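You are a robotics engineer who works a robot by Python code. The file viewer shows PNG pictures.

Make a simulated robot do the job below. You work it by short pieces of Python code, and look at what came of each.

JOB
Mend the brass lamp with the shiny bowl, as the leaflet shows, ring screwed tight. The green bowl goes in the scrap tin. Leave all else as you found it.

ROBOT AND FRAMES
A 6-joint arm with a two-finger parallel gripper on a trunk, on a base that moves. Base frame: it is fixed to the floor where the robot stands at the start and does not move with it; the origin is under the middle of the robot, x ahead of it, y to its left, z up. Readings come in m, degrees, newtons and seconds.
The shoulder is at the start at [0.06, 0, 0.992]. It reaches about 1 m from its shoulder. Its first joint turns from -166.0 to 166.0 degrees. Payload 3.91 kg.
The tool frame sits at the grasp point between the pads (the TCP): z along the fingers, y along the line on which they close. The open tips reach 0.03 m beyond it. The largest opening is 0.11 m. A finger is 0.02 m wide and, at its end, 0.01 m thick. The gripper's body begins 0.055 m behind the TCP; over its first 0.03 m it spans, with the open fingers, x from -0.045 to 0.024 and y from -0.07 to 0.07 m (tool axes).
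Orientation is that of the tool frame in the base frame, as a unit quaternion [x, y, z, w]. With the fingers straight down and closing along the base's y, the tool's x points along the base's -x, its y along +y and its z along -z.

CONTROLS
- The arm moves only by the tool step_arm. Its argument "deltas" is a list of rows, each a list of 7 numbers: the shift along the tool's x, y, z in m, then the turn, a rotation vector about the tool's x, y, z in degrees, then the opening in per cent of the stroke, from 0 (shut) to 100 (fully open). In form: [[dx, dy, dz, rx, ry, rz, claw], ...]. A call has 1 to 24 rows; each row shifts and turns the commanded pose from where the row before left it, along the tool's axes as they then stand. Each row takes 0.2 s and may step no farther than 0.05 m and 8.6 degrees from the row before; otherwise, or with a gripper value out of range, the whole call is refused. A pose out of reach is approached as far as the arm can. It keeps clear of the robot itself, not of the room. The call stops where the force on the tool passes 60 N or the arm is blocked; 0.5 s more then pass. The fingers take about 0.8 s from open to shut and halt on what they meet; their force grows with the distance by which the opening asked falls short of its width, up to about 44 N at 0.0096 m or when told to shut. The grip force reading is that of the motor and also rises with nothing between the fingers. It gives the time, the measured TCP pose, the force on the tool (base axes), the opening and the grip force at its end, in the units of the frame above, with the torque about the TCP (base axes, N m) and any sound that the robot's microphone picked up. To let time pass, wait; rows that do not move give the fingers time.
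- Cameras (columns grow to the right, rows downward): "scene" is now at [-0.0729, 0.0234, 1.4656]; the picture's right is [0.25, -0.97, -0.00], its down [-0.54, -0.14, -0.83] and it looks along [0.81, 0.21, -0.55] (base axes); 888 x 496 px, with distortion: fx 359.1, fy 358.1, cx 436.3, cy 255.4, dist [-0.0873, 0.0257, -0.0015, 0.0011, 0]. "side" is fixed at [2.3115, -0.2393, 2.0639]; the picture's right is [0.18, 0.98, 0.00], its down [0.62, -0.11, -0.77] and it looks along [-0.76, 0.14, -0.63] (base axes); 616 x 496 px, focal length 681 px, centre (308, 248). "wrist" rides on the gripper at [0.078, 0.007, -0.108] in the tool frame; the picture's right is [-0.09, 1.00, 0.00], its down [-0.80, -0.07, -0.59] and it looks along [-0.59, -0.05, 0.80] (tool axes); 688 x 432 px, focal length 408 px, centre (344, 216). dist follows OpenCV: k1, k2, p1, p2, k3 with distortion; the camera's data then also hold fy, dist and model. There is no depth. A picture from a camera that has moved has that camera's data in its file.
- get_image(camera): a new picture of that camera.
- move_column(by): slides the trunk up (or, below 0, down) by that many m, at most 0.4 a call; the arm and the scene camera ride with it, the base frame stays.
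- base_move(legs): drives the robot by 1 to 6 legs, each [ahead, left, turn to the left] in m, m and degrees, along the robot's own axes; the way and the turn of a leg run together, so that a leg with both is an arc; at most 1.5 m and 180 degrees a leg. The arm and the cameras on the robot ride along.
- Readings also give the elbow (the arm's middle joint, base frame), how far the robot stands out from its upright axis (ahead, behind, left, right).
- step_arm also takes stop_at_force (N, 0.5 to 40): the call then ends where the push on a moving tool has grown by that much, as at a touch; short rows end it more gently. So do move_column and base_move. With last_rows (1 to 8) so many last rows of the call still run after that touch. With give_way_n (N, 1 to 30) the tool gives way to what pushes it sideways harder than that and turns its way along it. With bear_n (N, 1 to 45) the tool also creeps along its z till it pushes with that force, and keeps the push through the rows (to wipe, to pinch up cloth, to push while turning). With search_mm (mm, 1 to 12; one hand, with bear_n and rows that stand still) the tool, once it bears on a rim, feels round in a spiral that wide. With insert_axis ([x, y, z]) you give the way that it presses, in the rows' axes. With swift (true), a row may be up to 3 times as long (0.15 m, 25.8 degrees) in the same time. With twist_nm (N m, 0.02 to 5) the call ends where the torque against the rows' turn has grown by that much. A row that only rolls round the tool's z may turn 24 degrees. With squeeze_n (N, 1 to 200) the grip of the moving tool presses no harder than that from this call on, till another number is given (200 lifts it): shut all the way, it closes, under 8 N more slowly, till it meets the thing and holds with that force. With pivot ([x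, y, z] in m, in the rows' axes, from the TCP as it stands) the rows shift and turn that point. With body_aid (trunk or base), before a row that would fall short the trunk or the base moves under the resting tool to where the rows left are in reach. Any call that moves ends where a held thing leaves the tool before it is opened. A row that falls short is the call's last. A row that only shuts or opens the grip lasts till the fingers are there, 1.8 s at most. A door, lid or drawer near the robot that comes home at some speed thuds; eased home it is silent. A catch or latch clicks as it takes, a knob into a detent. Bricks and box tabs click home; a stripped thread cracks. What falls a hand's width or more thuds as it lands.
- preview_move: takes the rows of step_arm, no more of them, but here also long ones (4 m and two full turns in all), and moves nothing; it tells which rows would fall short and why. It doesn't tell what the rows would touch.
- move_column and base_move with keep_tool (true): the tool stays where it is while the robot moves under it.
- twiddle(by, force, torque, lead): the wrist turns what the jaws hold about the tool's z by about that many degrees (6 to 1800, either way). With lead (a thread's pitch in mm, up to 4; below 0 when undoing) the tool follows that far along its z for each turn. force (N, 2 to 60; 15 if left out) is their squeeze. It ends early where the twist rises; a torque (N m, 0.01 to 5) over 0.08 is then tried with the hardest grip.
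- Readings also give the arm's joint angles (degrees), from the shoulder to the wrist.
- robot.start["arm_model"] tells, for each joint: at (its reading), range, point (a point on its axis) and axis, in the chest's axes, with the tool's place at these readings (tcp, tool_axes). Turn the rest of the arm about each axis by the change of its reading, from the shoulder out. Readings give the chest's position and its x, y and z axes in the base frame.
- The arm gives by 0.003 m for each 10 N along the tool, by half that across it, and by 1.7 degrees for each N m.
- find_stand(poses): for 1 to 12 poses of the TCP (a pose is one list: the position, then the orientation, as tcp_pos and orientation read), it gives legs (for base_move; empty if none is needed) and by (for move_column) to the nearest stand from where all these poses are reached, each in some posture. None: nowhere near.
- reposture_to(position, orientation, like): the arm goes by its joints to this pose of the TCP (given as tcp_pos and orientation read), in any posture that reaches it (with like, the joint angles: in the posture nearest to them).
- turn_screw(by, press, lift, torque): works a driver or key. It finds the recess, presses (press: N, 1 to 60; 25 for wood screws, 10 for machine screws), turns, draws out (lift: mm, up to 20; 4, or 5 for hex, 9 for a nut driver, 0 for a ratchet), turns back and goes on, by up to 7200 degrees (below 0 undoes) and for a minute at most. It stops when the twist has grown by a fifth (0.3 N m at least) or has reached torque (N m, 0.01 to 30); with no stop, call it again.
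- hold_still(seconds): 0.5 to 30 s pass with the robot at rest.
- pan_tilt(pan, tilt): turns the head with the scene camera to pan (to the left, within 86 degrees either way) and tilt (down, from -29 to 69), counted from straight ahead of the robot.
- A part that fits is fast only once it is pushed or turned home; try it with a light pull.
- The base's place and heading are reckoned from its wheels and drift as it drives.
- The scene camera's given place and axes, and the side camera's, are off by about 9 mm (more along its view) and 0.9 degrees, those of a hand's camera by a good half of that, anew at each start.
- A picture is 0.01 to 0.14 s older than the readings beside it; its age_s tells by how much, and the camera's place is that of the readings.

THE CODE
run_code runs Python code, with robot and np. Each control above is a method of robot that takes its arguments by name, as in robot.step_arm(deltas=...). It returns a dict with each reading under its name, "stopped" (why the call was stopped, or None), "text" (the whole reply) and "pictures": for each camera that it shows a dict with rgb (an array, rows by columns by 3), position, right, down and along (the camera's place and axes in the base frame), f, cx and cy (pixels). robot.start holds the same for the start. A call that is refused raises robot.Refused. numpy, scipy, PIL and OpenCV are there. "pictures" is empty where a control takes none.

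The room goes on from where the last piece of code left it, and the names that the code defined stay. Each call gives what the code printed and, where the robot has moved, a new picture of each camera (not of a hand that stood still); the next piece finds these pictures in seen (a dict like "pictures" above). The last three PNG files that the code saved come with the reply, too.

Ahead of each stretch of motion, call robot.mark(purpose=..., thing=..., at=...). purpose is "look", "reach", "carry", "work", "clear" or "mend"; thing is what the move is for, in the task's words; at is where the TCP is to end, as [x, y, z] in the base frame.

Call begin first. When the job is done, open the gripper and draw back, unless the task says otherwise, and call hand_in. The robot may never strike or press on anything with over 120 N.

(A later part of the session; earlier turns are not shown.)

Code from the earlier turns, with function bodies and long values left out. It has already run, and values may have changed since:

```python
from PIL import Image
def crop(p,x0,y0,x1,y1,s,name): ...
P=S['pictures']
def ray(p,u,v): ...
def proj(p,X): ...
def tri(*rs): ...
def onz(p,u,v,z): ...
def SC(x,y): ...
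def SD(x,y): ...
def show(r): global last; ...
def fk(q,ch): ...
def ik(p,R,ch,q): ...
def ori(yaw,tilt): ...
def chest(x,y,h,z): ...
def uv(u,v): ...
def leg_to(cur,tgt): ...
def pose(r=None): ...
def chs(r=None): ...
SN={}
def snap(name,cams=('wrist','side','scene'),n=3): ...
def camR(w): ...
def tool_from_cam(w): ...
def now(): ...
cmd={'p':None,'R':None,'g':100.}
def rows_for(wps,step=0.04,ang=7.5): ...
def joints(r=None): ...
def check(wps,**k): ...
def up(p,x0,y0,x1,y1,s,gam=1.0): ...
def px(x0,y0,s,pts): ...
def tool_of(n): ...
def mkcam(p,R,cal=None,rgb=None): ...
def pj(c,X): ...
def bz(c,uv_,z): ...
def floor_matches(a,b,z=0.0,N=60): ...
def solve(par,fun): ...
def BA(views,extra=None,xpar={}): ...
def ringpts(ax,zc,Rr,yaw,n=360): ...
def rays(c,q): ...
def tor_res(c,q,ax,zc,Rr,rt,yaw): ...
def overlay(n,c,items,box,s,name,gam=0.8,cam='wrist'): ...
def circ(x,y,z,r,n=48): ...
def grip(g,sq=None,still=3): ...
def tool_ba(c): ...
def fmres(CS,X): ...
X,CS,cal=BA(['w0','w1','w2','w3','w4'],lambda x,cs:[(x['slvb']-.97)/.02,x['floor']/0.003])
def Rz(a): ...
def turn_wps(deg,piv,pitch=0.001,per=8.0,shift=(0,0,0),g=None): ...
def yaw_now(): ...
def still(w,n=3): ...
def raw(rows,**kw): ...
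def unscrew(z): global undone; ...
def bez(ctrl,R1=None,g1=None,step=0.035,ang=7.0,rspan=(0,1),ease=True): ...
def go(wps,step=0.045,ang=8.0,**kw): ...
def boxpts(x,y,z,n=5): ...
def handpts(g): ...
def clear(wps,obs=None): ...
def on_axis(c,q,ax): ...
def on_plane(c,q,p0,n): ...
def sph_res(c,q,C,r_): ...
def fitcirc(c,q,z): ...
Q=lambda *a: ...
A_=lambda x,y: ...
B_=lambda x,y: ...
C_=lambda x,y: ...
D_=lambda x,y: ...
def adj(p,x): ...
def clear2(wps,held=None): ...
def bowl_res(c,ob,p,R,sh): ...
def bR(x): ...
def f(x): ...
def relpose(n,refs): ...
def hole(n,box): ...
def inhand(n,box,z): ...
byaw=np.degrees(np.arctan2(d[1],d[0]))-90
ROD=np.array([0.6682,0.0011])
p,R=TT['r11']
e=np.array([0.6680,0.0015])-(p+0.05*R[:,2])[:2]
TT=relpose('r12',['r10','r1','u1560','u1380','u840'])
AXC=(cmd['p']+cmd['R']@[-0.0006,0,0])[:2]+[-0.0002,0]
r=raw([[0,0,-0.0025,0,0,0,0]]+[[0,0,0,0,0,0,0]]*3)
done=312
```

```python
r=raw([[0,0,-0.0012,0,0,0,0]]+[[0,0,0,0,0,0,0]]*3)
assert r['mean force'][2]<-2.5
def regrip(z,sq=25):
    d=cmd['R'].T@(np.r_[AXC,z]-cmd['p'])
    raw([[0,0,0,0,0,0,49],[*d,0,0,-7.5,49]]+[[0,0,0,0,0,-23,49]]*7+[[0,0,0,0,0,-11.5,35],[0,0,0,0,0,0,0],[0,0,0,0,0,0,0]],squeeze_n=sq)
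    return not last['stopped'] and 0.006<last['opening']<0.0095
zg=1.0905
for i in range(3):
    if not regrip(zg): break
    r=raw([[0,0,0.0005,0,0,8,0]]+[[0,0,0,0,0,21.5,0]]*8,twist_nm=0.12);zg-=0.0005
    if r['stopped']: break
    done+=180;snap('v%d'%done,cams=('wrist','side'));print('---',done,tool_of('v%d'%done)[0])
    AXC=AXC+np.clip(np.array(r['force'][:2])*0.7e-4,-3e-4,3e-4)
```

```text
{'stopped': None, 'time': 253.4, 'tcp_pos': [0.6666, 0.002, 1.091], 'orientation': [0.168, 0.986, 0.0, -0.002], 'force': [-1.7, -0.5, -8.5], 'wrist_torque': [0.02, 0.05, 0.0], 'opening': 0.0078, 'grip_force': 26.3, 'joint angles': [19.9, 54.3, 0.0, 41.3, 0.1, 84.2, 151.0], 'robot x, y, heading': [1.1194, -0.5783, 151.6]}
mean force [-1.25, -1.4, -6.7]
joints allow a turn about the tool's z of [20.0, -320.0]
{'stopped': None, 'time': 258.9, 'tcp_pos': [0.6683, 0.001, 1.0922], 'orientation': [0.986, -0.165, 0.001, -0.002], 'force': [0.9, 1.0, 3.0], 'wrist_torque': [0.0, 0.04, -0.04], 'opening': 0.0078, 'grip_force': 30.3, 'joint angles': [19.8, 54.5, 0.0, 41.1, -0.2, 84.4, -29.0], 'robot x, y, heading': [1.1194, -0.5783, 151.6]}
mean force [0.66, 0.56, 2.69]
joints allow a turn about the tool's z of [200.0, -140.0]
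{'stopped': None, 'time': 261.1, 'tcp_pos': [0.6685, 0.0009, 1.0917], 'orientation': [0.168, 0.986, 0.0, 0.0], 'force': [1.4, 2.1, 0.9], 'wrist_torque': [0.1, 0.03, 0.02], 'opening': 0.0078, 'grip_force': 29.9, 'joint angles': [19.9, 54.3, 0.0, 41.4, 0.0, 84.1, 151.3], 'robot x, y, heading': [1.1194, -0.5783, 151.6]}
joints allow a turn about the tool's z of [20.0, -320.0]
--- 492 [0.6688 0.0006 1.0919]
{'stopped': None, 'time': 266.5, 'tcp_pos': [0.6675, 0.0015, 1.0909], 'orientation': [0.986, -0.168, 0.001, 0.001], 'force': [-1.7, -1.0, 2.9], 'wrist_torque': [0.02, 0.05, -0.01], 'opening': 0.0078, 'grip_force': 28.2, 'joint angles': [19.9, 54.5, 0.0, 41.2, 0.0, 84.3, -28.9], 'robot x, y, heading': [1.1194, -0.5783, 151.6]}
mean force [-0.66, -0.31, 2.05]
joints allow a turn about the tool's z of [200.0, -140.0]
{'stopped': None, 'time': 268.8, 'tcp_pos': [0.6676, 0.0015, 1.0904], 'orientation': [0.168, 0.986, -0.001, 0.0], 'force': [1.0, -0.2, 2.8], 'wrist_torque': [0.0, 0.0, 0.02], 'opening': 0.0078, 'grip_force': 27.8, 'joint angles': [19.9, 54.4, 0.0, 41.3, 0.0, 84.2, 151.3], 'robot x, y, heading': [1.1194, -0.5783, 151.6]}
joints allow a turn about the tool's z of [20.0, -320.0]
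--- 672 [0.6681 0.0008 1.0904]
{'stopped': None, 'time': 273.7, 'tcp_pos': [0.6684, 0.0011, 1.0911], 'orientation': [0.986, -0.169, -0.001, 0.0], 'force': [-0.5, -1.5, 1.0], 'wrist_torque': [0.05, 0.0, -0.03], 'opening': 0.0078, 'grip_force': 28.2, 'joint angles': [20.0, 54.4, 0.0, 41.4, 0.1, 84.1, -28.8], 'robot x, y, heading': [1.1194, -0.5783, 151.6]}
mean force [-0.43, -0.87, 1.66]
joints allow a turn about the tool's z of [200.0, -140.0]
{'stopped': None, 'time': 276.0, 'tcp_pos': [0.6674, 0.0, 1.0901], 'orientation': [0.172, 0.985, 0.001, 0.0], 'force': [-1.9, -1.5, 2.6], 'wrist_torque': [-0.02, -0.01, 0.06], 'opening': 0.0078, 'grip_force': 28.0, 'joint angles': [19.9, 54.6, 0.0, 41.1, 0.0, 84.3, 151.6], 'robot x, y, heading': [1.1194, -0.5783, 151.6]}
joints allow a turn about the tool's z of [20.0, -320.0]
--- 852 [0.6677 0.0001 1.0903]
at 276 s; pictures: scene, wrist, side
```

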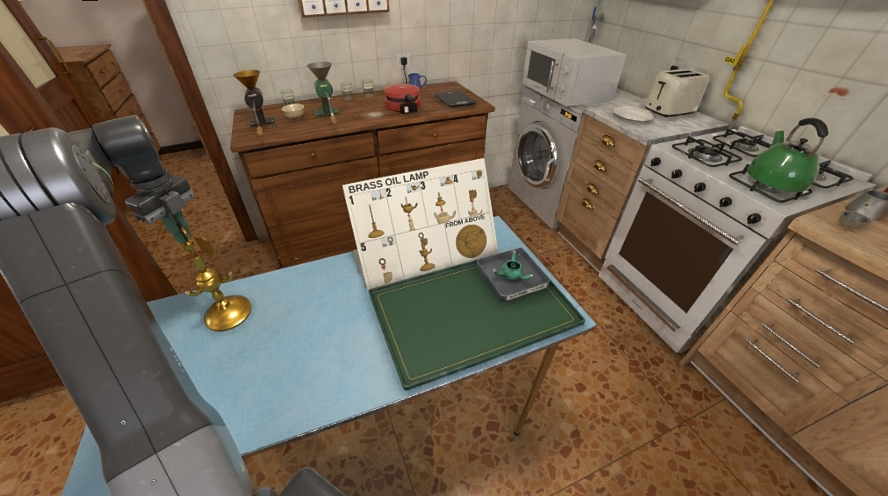

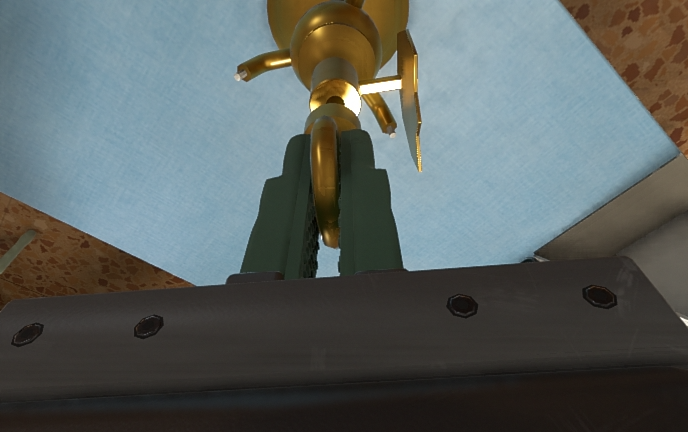

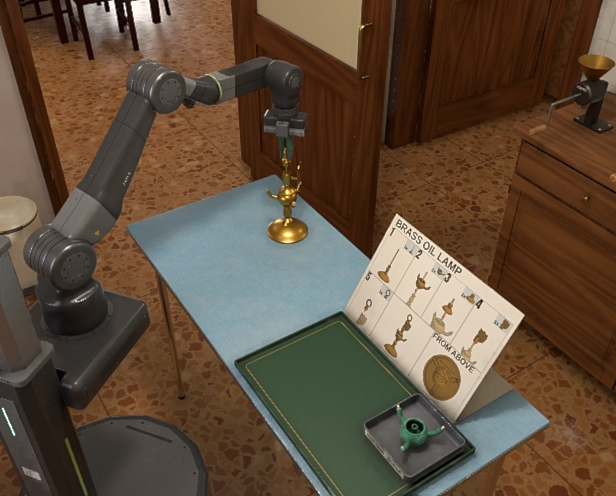

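```python
for i in range(5):
    if not regrip(max(zg,1.0875),25 if i<2 else 200): break
    n=8 if done<1200 else 16
    r=raw([[0,0,0.0004,0,0,8,0]]+[[0,0,0,0,0,172/n,0]]*n,twist_nm=0.12);zg-=0.0005
    if r['stopped']: break
    done+=180;snap('v%d'%done,cams=('wrist','side'));print('---',done,tool_of('v%d'%done)[0])
    if r['wrist_torque'][2]>0.09: break
    AXC=AXC+np.clip(np.array(r['force'][:2])*0.7e-4,-3e-4,3e-4)
snap('vt0');print(r['text'],yaw_now())
WK=[circ(*(ROD+0.0611*np.array([np.cos(a_),np.sin(a_)])),0.946,.002,24) for a_ in np.radians([byaw+60,byaw-60,byaw+180])]
overlay('vt0',mkcam(*tool_of('vt0')),WK+[circ(*ROD,*X['foot'],120),circ(*ROD,1.0358,.012)],(200,0,480,220),4,'a.png')
```

```text
{'stopped': None, 'time': 281.7, 'tcp_pos': [0.6677, -0.0002, 1.0902], 'orientation': [0.986, -0.167, -0.001, 0.0], 'force': [-2.3, 2.1, 0.8], 'wrist_torque': [0.07, 0.04, 0.01], 'opening': 0.0078, 'grip_force': 26.1, 'joint angles': [19.9, 54.3, 0.0, 41.5, 0.0, 83.9, -29.0], 'robot x, y, heading': [1.1194, -0.5783, 151.6]}
mean force [-1.96, 1.19, 0.47]
joints allow a turn about the tool's z of [200.0, -140.0]
{'stopped': None, 'time': 283.9, 'tcp_pos': [0.6689, 0.0001, 1.0894], 'orientation': [0.167, 0.986, 0.0, 0.0], 'force': [0.5, 1.4, 2.8], 'wrist_torque': [0.03, 0.02, 0.07], 'opening': 0.0078, 'grip_force': 25.9, 'joint angles': [19.9, 54.4, 0.0, 41.4, -0.1, 84.0, 151.2], 'robot x, y, heading': [1.1194, -0.5783, 151.6]}
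joints allow a turn about the tool's z of [20.0, -320.0]
--- 1032 [0.6694 0.0001 1.0897]
{'stopped': None, 'time': 289.3, 'tcp_pos': [0.6665, 0.0013, 1.0896], 'orientation': [0.986, -0.17, 0.0, 0.0], 'force': [0.0, -1.8, 2.1], 'wrist_torque': [0.0, -0.02, -0.06], 'opening': 0.0078, 'grip_force': 24.4, 'joint angles': [19.9, 54.7, 0.0, 41.1, 0.0, 84.2, -28.6], 'robot x, y, heading': [1.1194, -0.5783, 151.6]}
mean force [-0.19, -1.56, 2.0]
joints allow a turn about the tool's z of [200.0, -140.0]
{'stopped': None, 'time': 291.6, 'tcp_pos': [0.6684, 0.0007, 1.09], 'orientation': [0.169, 0.986, -0.001, 0.0], 'force': [1.8, -1.9, 0.1], 'wrist_torque': [0.1, 0.03, 0.05], 'opening': 0.0078, 'grip_force': 24.7, 'joint angles': [19.9, 54.5, 0.0, 41.4, 0.0, 84.0, 151.2], 'robot x, y, heading': [1.1195, -0.5784, 151.6]}
joints allow a turn about the tool's z of [20.0, -320.0]
--- 1212 [0.6693 0.0005 1.0896]
{'stopped': None, 'time': 295.1, 'tcp_pos': [0.6682, 0.0006, 1.0903], 'orientation': [0.986, -0.167, -0.001, 0.001], 'force': [-0.8, 0.9, 2.8], 'wrist_torque': [0.08, 0.0, 0.02], 'opening': 0.0074, 'grip_force': 44.1, 'joint angles': [19.9, 54.4, 0.0, 41.6, 0.1, 83.9, -29.0], 'robot x, y, heading': [1.1194, -0.5783, 151.6]}
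mean force [-0.07, 0.65, 2.55]
joints allow a turn about the tool's z of [200.0, -140.0]
{'stopped': None, 'time': 299.0, 'tcp_pos': [0.6685, 0.001, 1.0891], 'orientation': [0.166, 0.986, 0.0, -0.001], 'force': [-4.3, 1.8, 3.0], 'wrist_torque': [0.01, 0.06, -0.01], 'opening': 0.0074, 'grip_force': 43.8, 'joint angles': [19.9, 54.4, 0.0, 41.6, 0.0, 83.8, 151.1], 'robot x, y, heading': [1.1194, -0.5783, 151.6]}
joints allow a turn about the tool's z of [20.0, -320.0]
--- 1392 [0.6686 0.0007 1.0889]
{'stopped': None, 'time': 302.9, 'tcp_pos': [0.6681, 0.0011, 1.0889], 'orientation': [0.986, -0.167, 0.0, 0.0], 'force': [-0.7, 1.2, 1.9], 'wrist_torque': [-0.03, 0.01, -0.04], 'opening': 0.0074, 'grip_force': 44.2, 'joint angles': [19.8, 54.4, 0.0, 41.5, 0.0, 83.7, -28.9], 'robot x, y, heading': [1.1194, -0.5783, 151.6]}
mean force [0.08, 1.05, 2.26]
joints allow a turn about the tool's z of [200.0, -140.0]
{'stopped': 'stopped in row 6: the torque grew by the amount asked; the commanded pose is now the measured one', 'time': 304.4, 'tcp_pos': [0.6683, 0.0015, 1.0888], 'orientation': [0.876, -0.483, 0.0, 0.0], 'force': [1.4, -0.9, 0.9], 'wrist_torque': [0.0, -0.01, -0.13], 'opening': 0.0074, 'grip_force': 43.8, 'joint angles': [19.9, 54.6, 0.0, 41.4, 0.0, 83.9, 9.6], 'robot x, y, heading': [1.1194, -0.5783, 151.6]}
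joints allow a turn about the tool's z of [160.0, -180.0]
stopped in row 6 the torque grew by the amount asked; the commanded pose is now the measured one
time: 304.4
tcp_pos: [0.6683, 0.0015, 1.0888]
orientation: [0.876, -0.483, 0.0, 0.0]
force: [1.4, -0.9, 0.9]
wrist_torque: [0.0, -0.01, -0.13]
opening: 0.0074
grip_force: 43.8
joint angles: [19.9, 54.6, 0.0, 41.4, 0.0, 83.9, 9.6]
elbow: [0.8558, -0.3068, 1.3821]
joints allow a turn about the tool's z of: [160.0, -180.0]
trunk travel left (down, up): [-0.507, 0.033]
robot x, y, heading: [1.1194, -0.5783, 151.6]
stands out: [0.739, 0.28, 0.28, 0.352]
chest position: [1.1223, -0.5736, 1.0909]
chest axes: [[-0.8807, 0.4738, -0.0016], [-0.4738, -0.8807, 0.0009], [-0.001, 0.0015, 1.0]]
head pan, tilt: [-58.0, 42.0]
stopped in row 6: the torque grew by the amount asked; the commanded pose is now the measured one -57.742035802146034
at 304 s; pictures: scene, wrist, side, a.png
```

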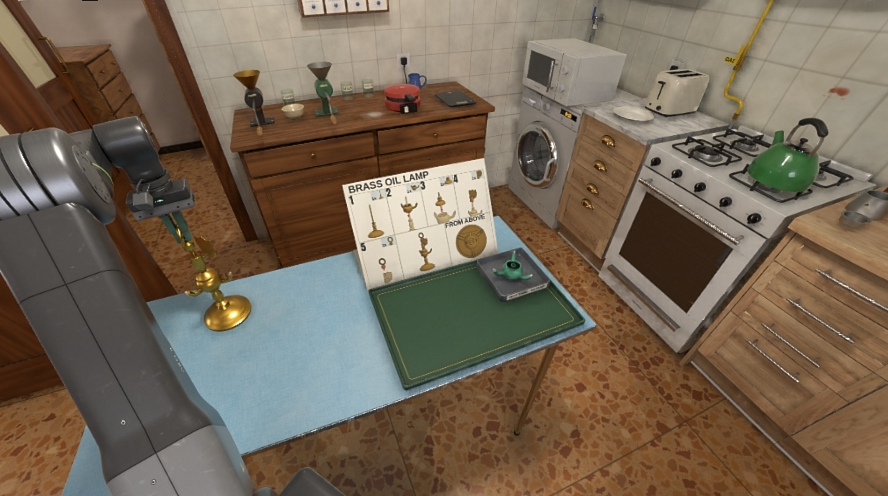

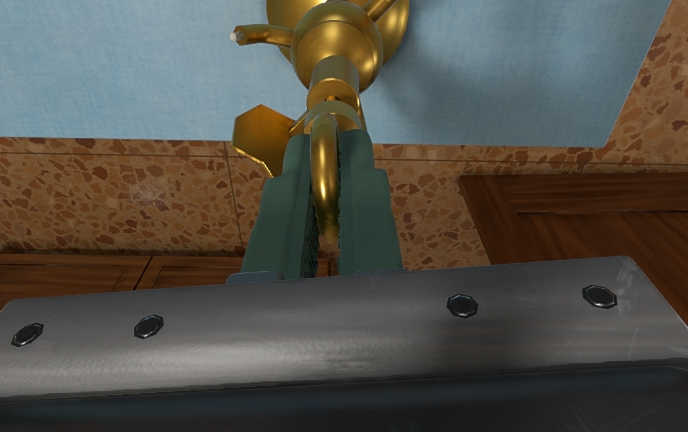

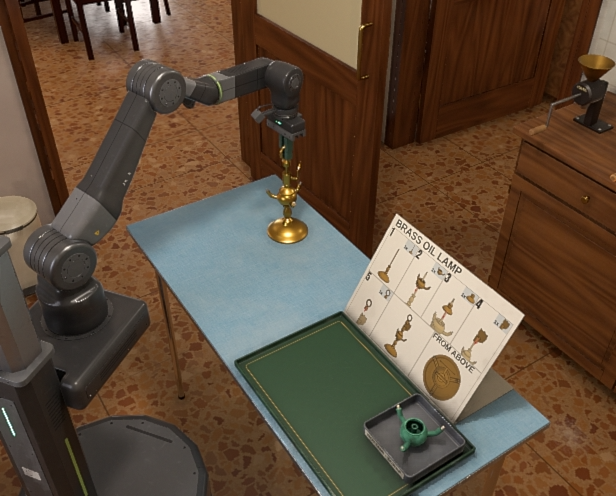

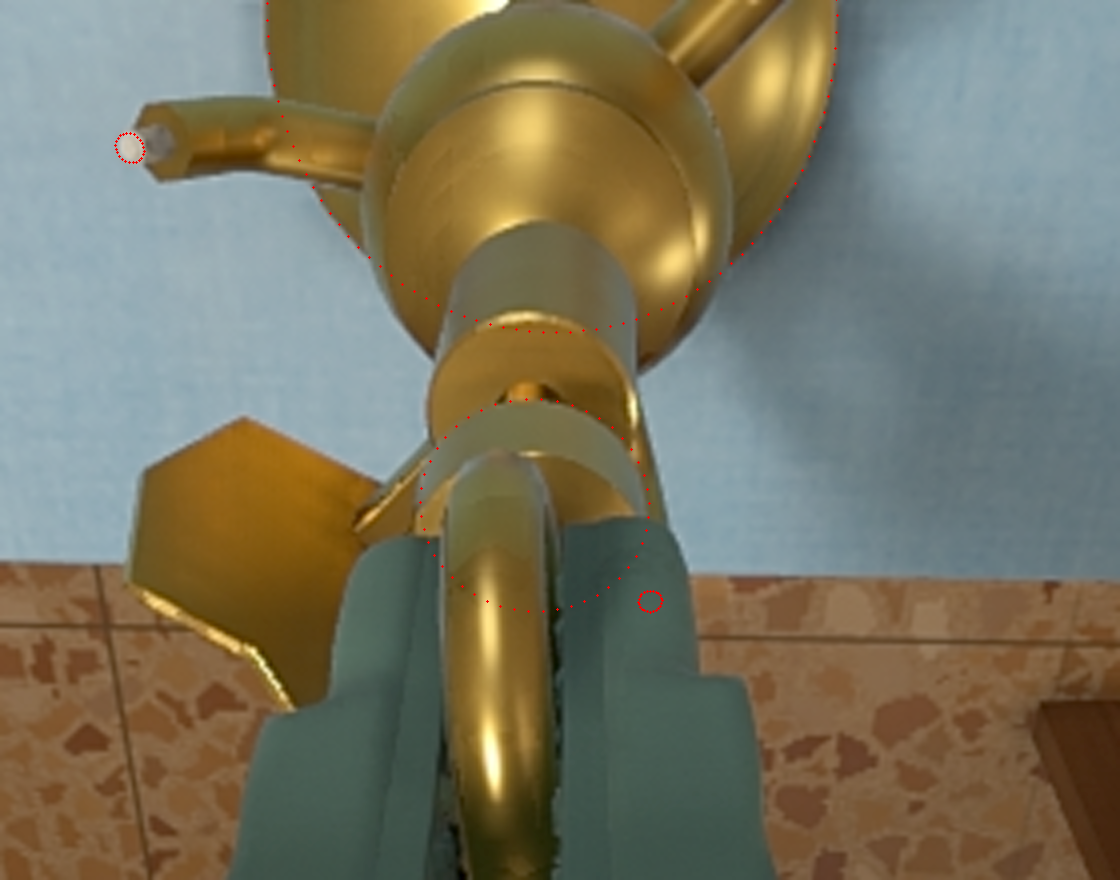

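```python
r=raw([[0,0,0,0,0,3,0]]*8,twist_nm=0.42);snap('vt1');print(r['text'],yaw_now())
overlay('vt1',mkcam(*tool_of('vt1')),WK+[circ(*ROD,*X['foot'],120),circ(*ROD,1.0358,.012)],(200,0,480,220),4,'a.png')
```

```text
{'stopped': 'stopped in row 5: the torque grew by the amount asked; the commanded pose is now the measured one', 'time': 306.4, 'tcp_pos': [0.6681, 0.0013, 1.0888], 'orientation': [0.821, -0.572, -0.001, -0.001], 'force': [2.5, -2.4, 1.1], 'wrist_torque': [0.05, 0.03, -0.08], 'opening': 0.0074, 'grip_force': 44.0, 'joint angles': [19.8, 54.6, 0.0, 41.4, -0.1, 83.9, 21.7], 'robot x, y, heading': [1.1194, -0.5783, 151.6]}
joints allow a turn about the tool's z of [150.0, -190.0]
stopped in row 5 the torque grew by the amount asked; the commanded pose is now the measured one
time: 306.4
tcp_pos: [0.6681, 0.0013, 1.0888]
orientation: [0.821, -0.572, -0.001, -0.001]
force: [2.5, -2.4, 1.1]
wrist_torque: [0.05, 0.03, -0.08]
opening: 0.0074
grip_force: 44.0
joint angles: [19.8, 54.6, 0.0, 41.4, -0.1, 83.9, 21.7]
elbow: [0.8558, -0.3068, 1.3821]
joints allow a turn about the tool's z of: [150.0, -190.0]
trunk travel left (down, up): [-0.507, 0.033]
robot x, y, heading: [1.1194, -0.5783, 151.6]
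stands out: [0.739, 0.28, 0.28, 0.349]
chest position: [1.1224, -0.5734, 1.0909]
chest axes: [[-0.8806, 0.4738, -0.0015], [-0.4738, -0.8806, 0.001], [-0.0009, 0.0016, 1.0]]
head pan, tilt: [-58.0, 42.0]
stopped in row 5: the torque grew by the amount asked; the commanded pose is now the measured one -69.73068757771877
at 306 s; pictures: scene, wrist, side, a.png
```

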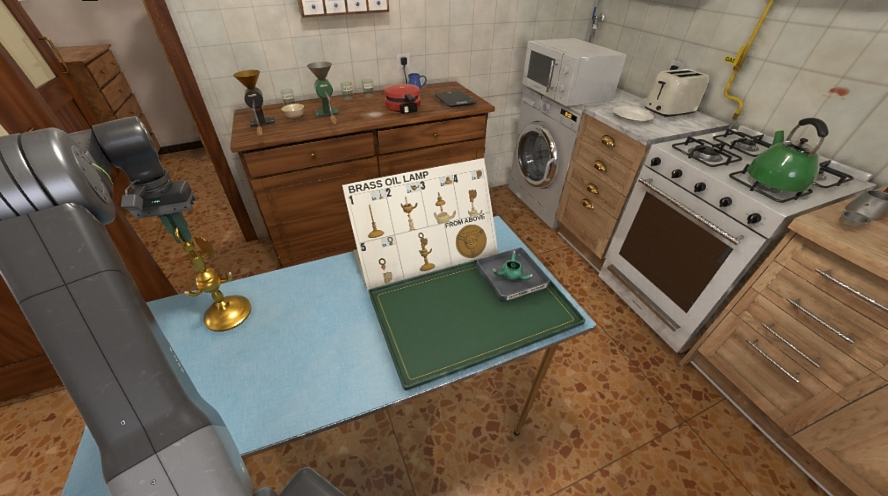

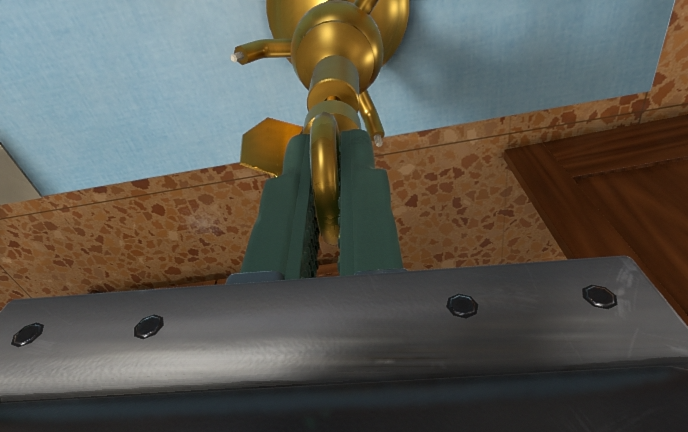

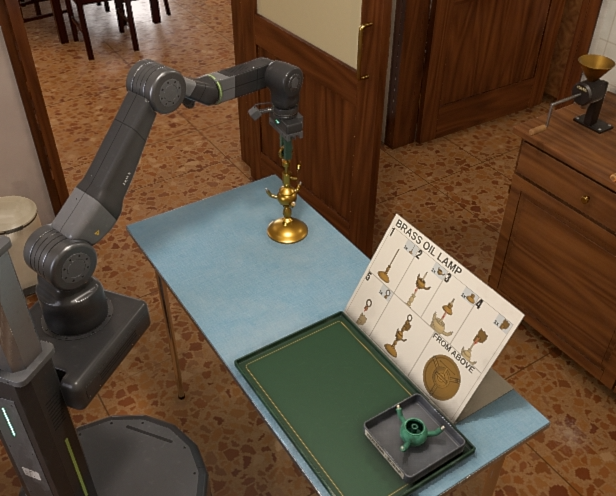

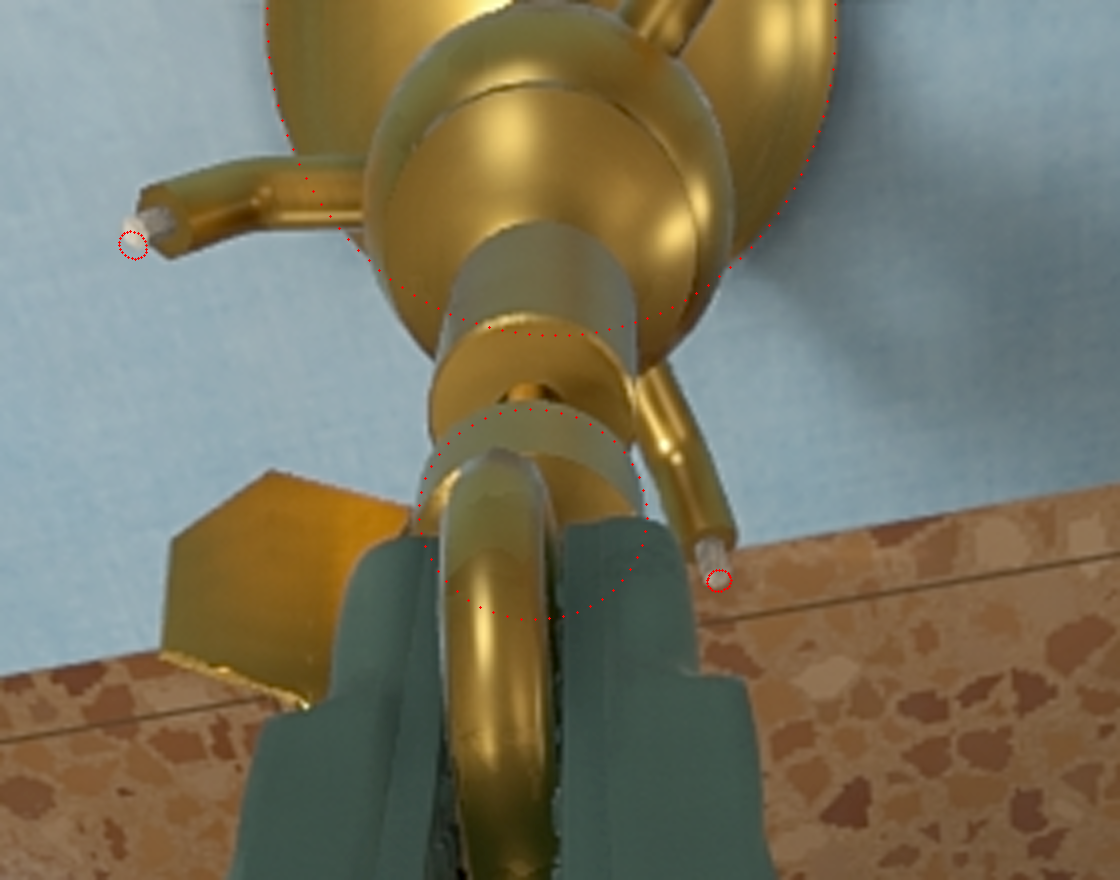

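```python
d=cmd['R'].T@np.array([0.0003,-0.0003,-0.0005])
r=raw([[*d,0,0,2,0]]+[[0,0,0,0,0,2,0]]*4+[[0,0,0,0,0,0,0]]*2,twist_nm=0.68);snap('vt2');print(r['text'],yaw_now())
overlay('vt2',mkcam(*tool_of('vt2')),WK+[circ(*ROD,*X['foot'],120),circ(*ROD,1.0358,.012)],(200,0,480,220),4,'a.png')
```

```text
{'stopped': None, 'time': 309.1, 'tcp_pos': [0.6687, 0.0009, 1.0888], 'orientation': [0.774, -0.633, 0.0, -0.001], 'force': [2.0, 0.4, 0.2], 'wrist_torque': [0.03, -0.01, 0.53], 'opening': 0.0075, 'grip_force': 44.3, 'joint angles': [19.8, 54.5, 0.0, 41.5, -0.1, 83.9, 30.4], 'robot x, y, heading': [1.1195, -0.5783, 151.6]}
mean force [1.38, -0.03, 0.16]
joints allow a turn about the tool's z of [140.0, -200.0]
time: 309.1
tcp_pos: [0.6687, 0.0009, 1.0888]
orientation: [0.774, -0.633, 0.0, -0.001]
force: [2.0, 0.4, 0.2]
mean force: [1.38, -0.03, 0.16]
wrist_torque: [0.03, -0.01, 0.53]
opening: 0.0075
grip_force: 44.3
joint angles: [19.8, 54.5, 0.0, 41.5, -0.1, 83.9, 30.4]
elbow: [0.8568, -0.3102, 1.3817]
joints allow a turn about the tool's z of: [140.0, -200.0]
trunk travel left (down, up): [-0.507, 0.033]
robot x, y, heading: [1.1195, -0.5783, 151.6]
stands out: [0.738, 0.28, 0.28, 0.346]
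chest position: [1.1224, -0.5734, 1.0909]
chest axes: [[-0.8806, 0.4738, -0.0016], [-0.4738, -0.8806, 0.001], [-0.0009, 0.0017, 1.0]]
head pan, tilt: [-58.0, 42.0] -78.5545668107652
at 309 s; pictures: scene, wrist, side, a.png
```

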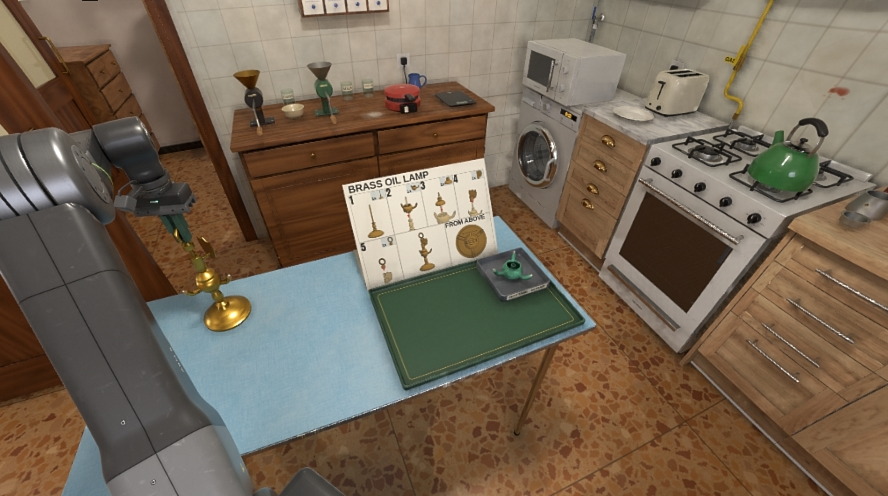

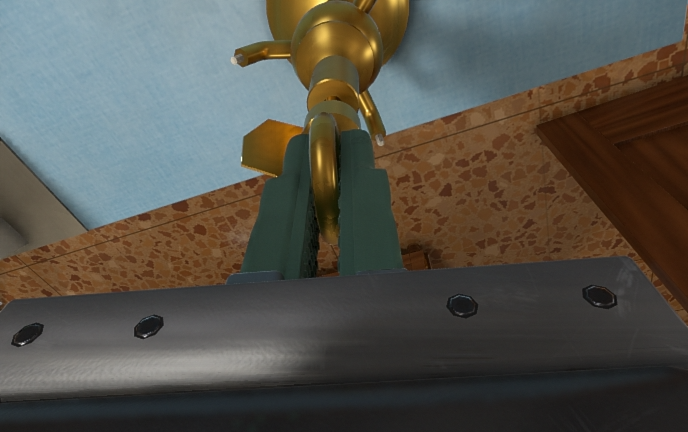

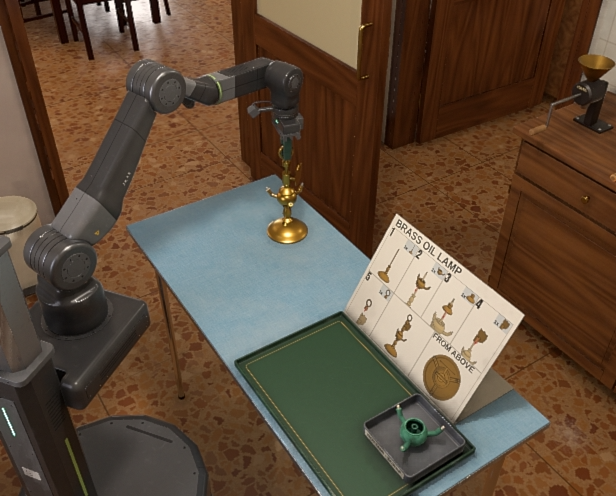

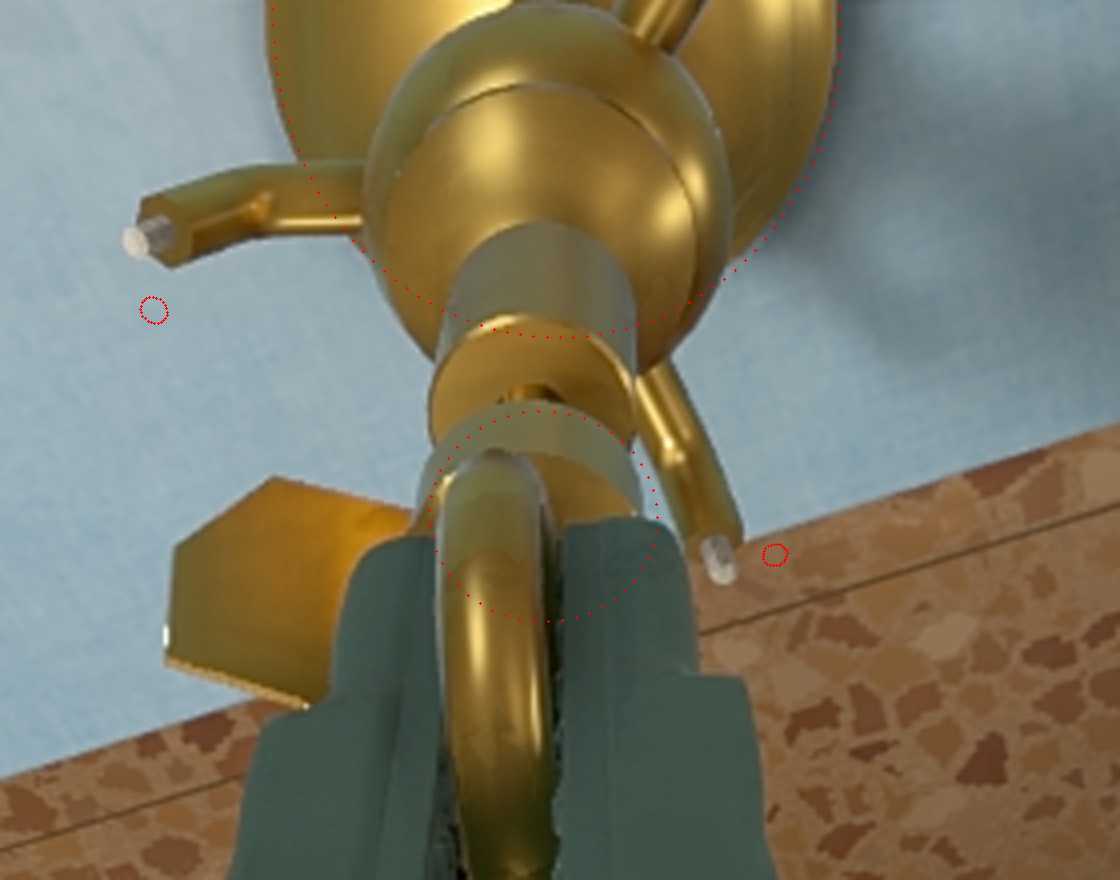

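```python
robot.mark(purpose='clear',thing='ring',at=[0.72,-0.17,1.2])
grip(35,still=1)
go([(cmd['p']+[0,0,0.055],None,55)],step=0.025);snap('e0')
go(bez([cmd['p']+[0,-0.01,0.05],[0.72,-0.17,1.2]],None,100,step=0.04));snap('e1',n=5)
crop(SN['e0']['wrist'],220,0,460,220,5,'a.png')
Image.fromarray(np.hstack([up(P['side'],245,130,335,255,7),up(SN['e1']['side'],245,130,335,255,7)])).save('b.png')
Image.fromarray(np.hstack([up(P['side'],220,200,560,496,2),up(SN['e1']['side'],220,200,560,496,2)])).save('c.png')
```

```text
{'stopped': None, 'time': 309.9, 'tcp_pos': [0.668, 0.0013, 1.0887], 'orientation': [0.769, -0.64, 0.0, 0.0], 'force': [-0.2, 0.9, -0.7], 'wrist_torque': [-0.01, -0.01, 0.01], 'opening': 0.0387, 'grip_force': 0.3, 'joint angles': [19.9, 54.6, 0.0, 41.3, 0.0, 84.1, 31.4], 'robot x, y, heading': [1.1194, -0.5783, 151.6]}
mean force [0.79, -0.27, 0.22]
joints allow a turn about the tool's z of [140.0, -200.0]
{'stopped': None, 'time': 310.9, 'tcp_pos': [0.6699, 0.0016, 1.1438], 'orientation': [0.768, -0.64, 0.0, -0.001], 'force': [0.3, 0.2, 0.5], 'wrist_torque': [0.0, -0.05, -0.02], 'opening': 0.0606, 'grip_force': 0.1, 'joint angles': [19.9, 52.7, 0.0, 36.0, -0.1, 91.0, 31.4], 'robot x, y, heading': [1.1194, -0.5783, 151.6]}
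joints allow a turn about the tool's z of [140.0, -200.0]
  tcp [0.6699 0.0011 1.1437] err mm [0.91 0.96 0.36] deg [0.08 0.03 0.17]
{'stopped': None, 'time': 313.2, 'tcp_pos': [0.7194, -0.1695, 1.1981], 'orientation': [0.769, -0.64, -0.003, -0.002], 'force': [0.7, 0.3, 0.4], 'wrist_torque': [-0.03, 0.02, 0.01], 'opening': 0.1095, 'grip_force': 0.1, 'joint angles': [11.4, 27.9, 0.0, 68.8, -0.2, 83.0, 39.9], 'robot x, y, heading': [1.1194, -0.5783, 151.6]}
joints allow a turn about the tool's z of [130.0, -210.0]
  tcp [ 0.7197 -0.1691  1.198 ] err mm [-0.32  0.89 -1.98] deg [0.44 0.13 0.18]
at 313 s; pictures: scene, wrist, side, a.png, b.png, c.png
```

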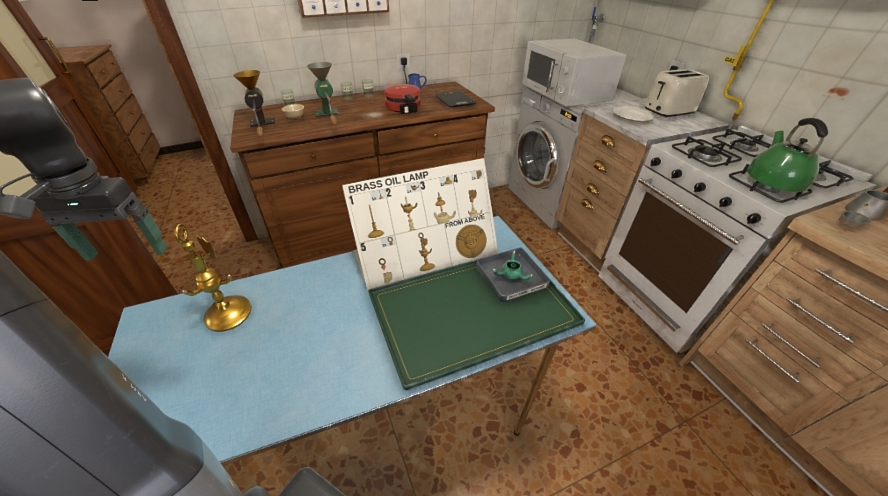

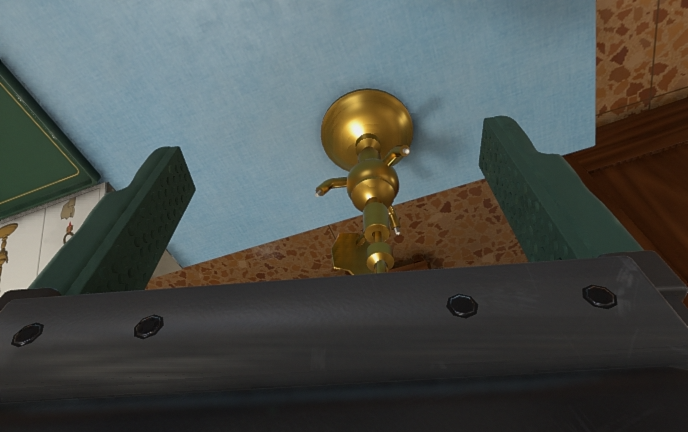

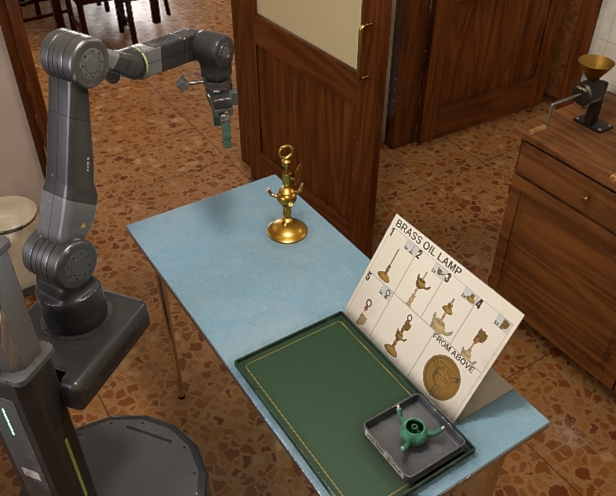

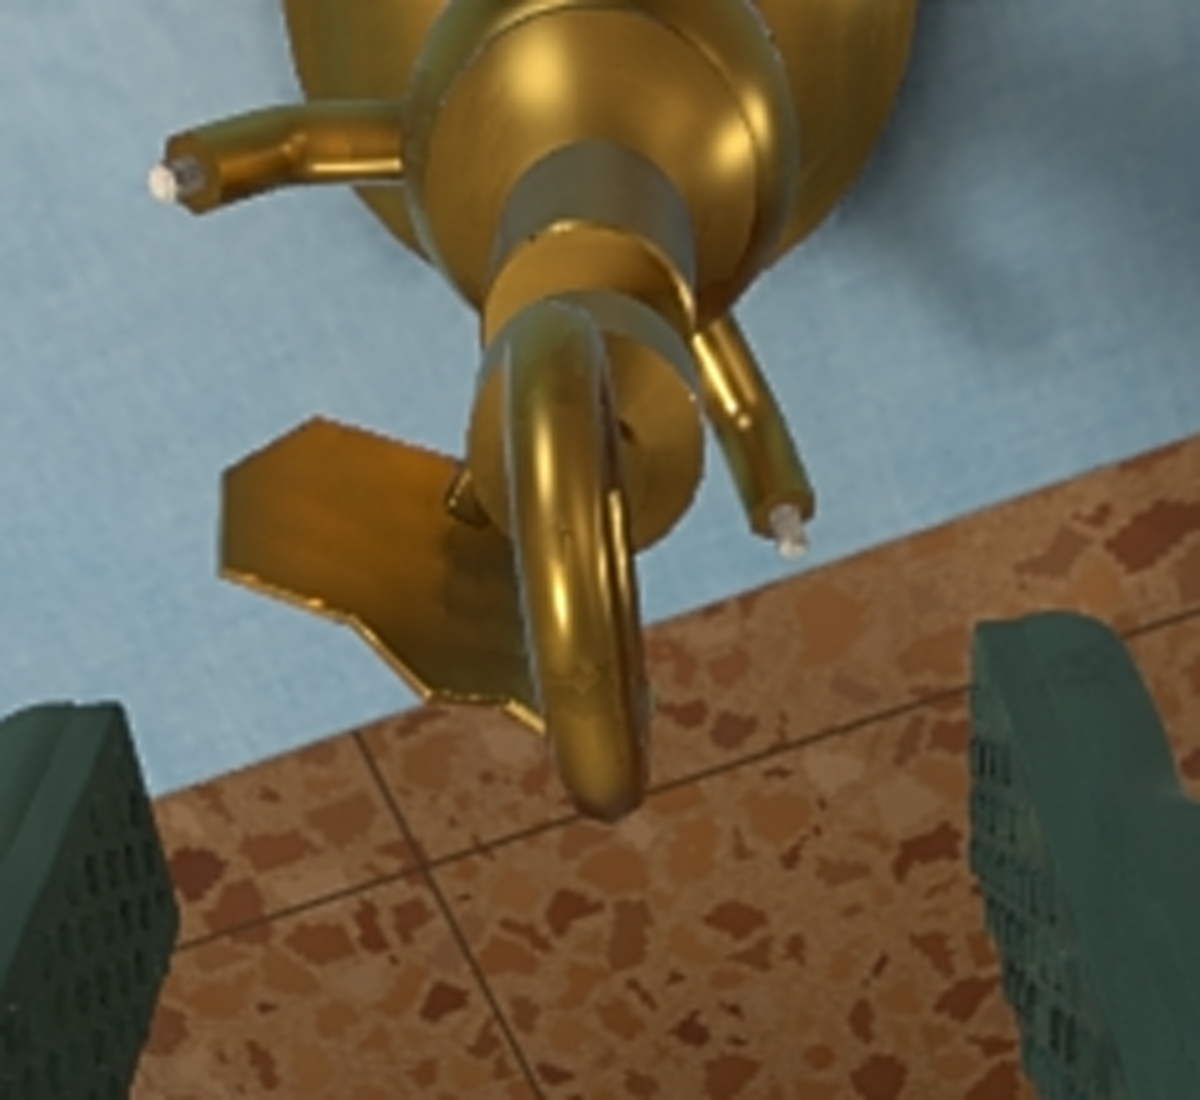

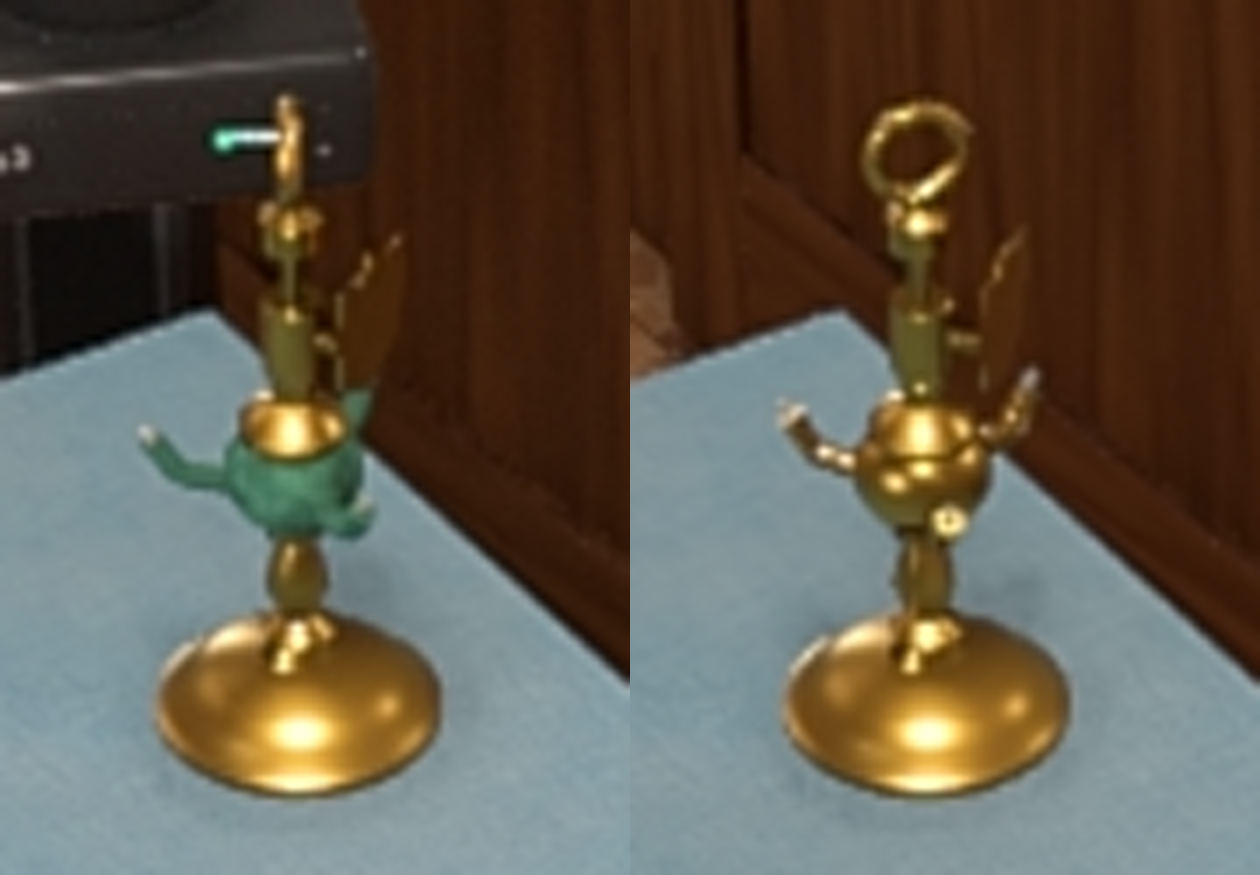

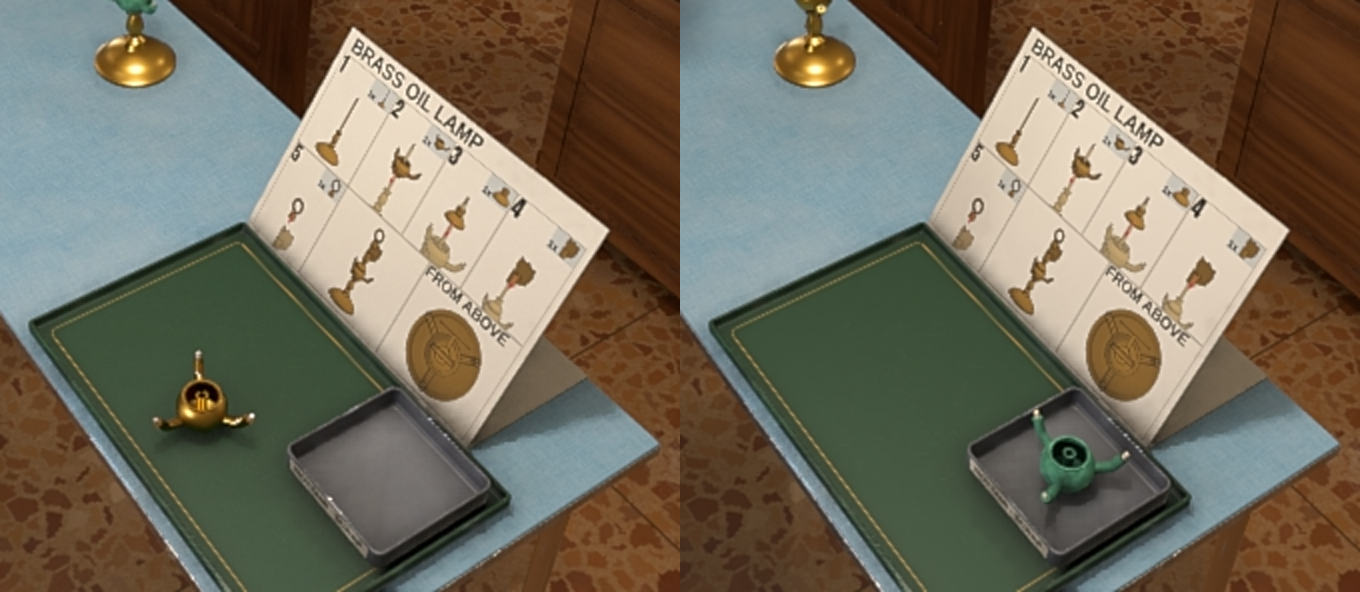

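Request:
hand_in()

```text
Handed in.
```

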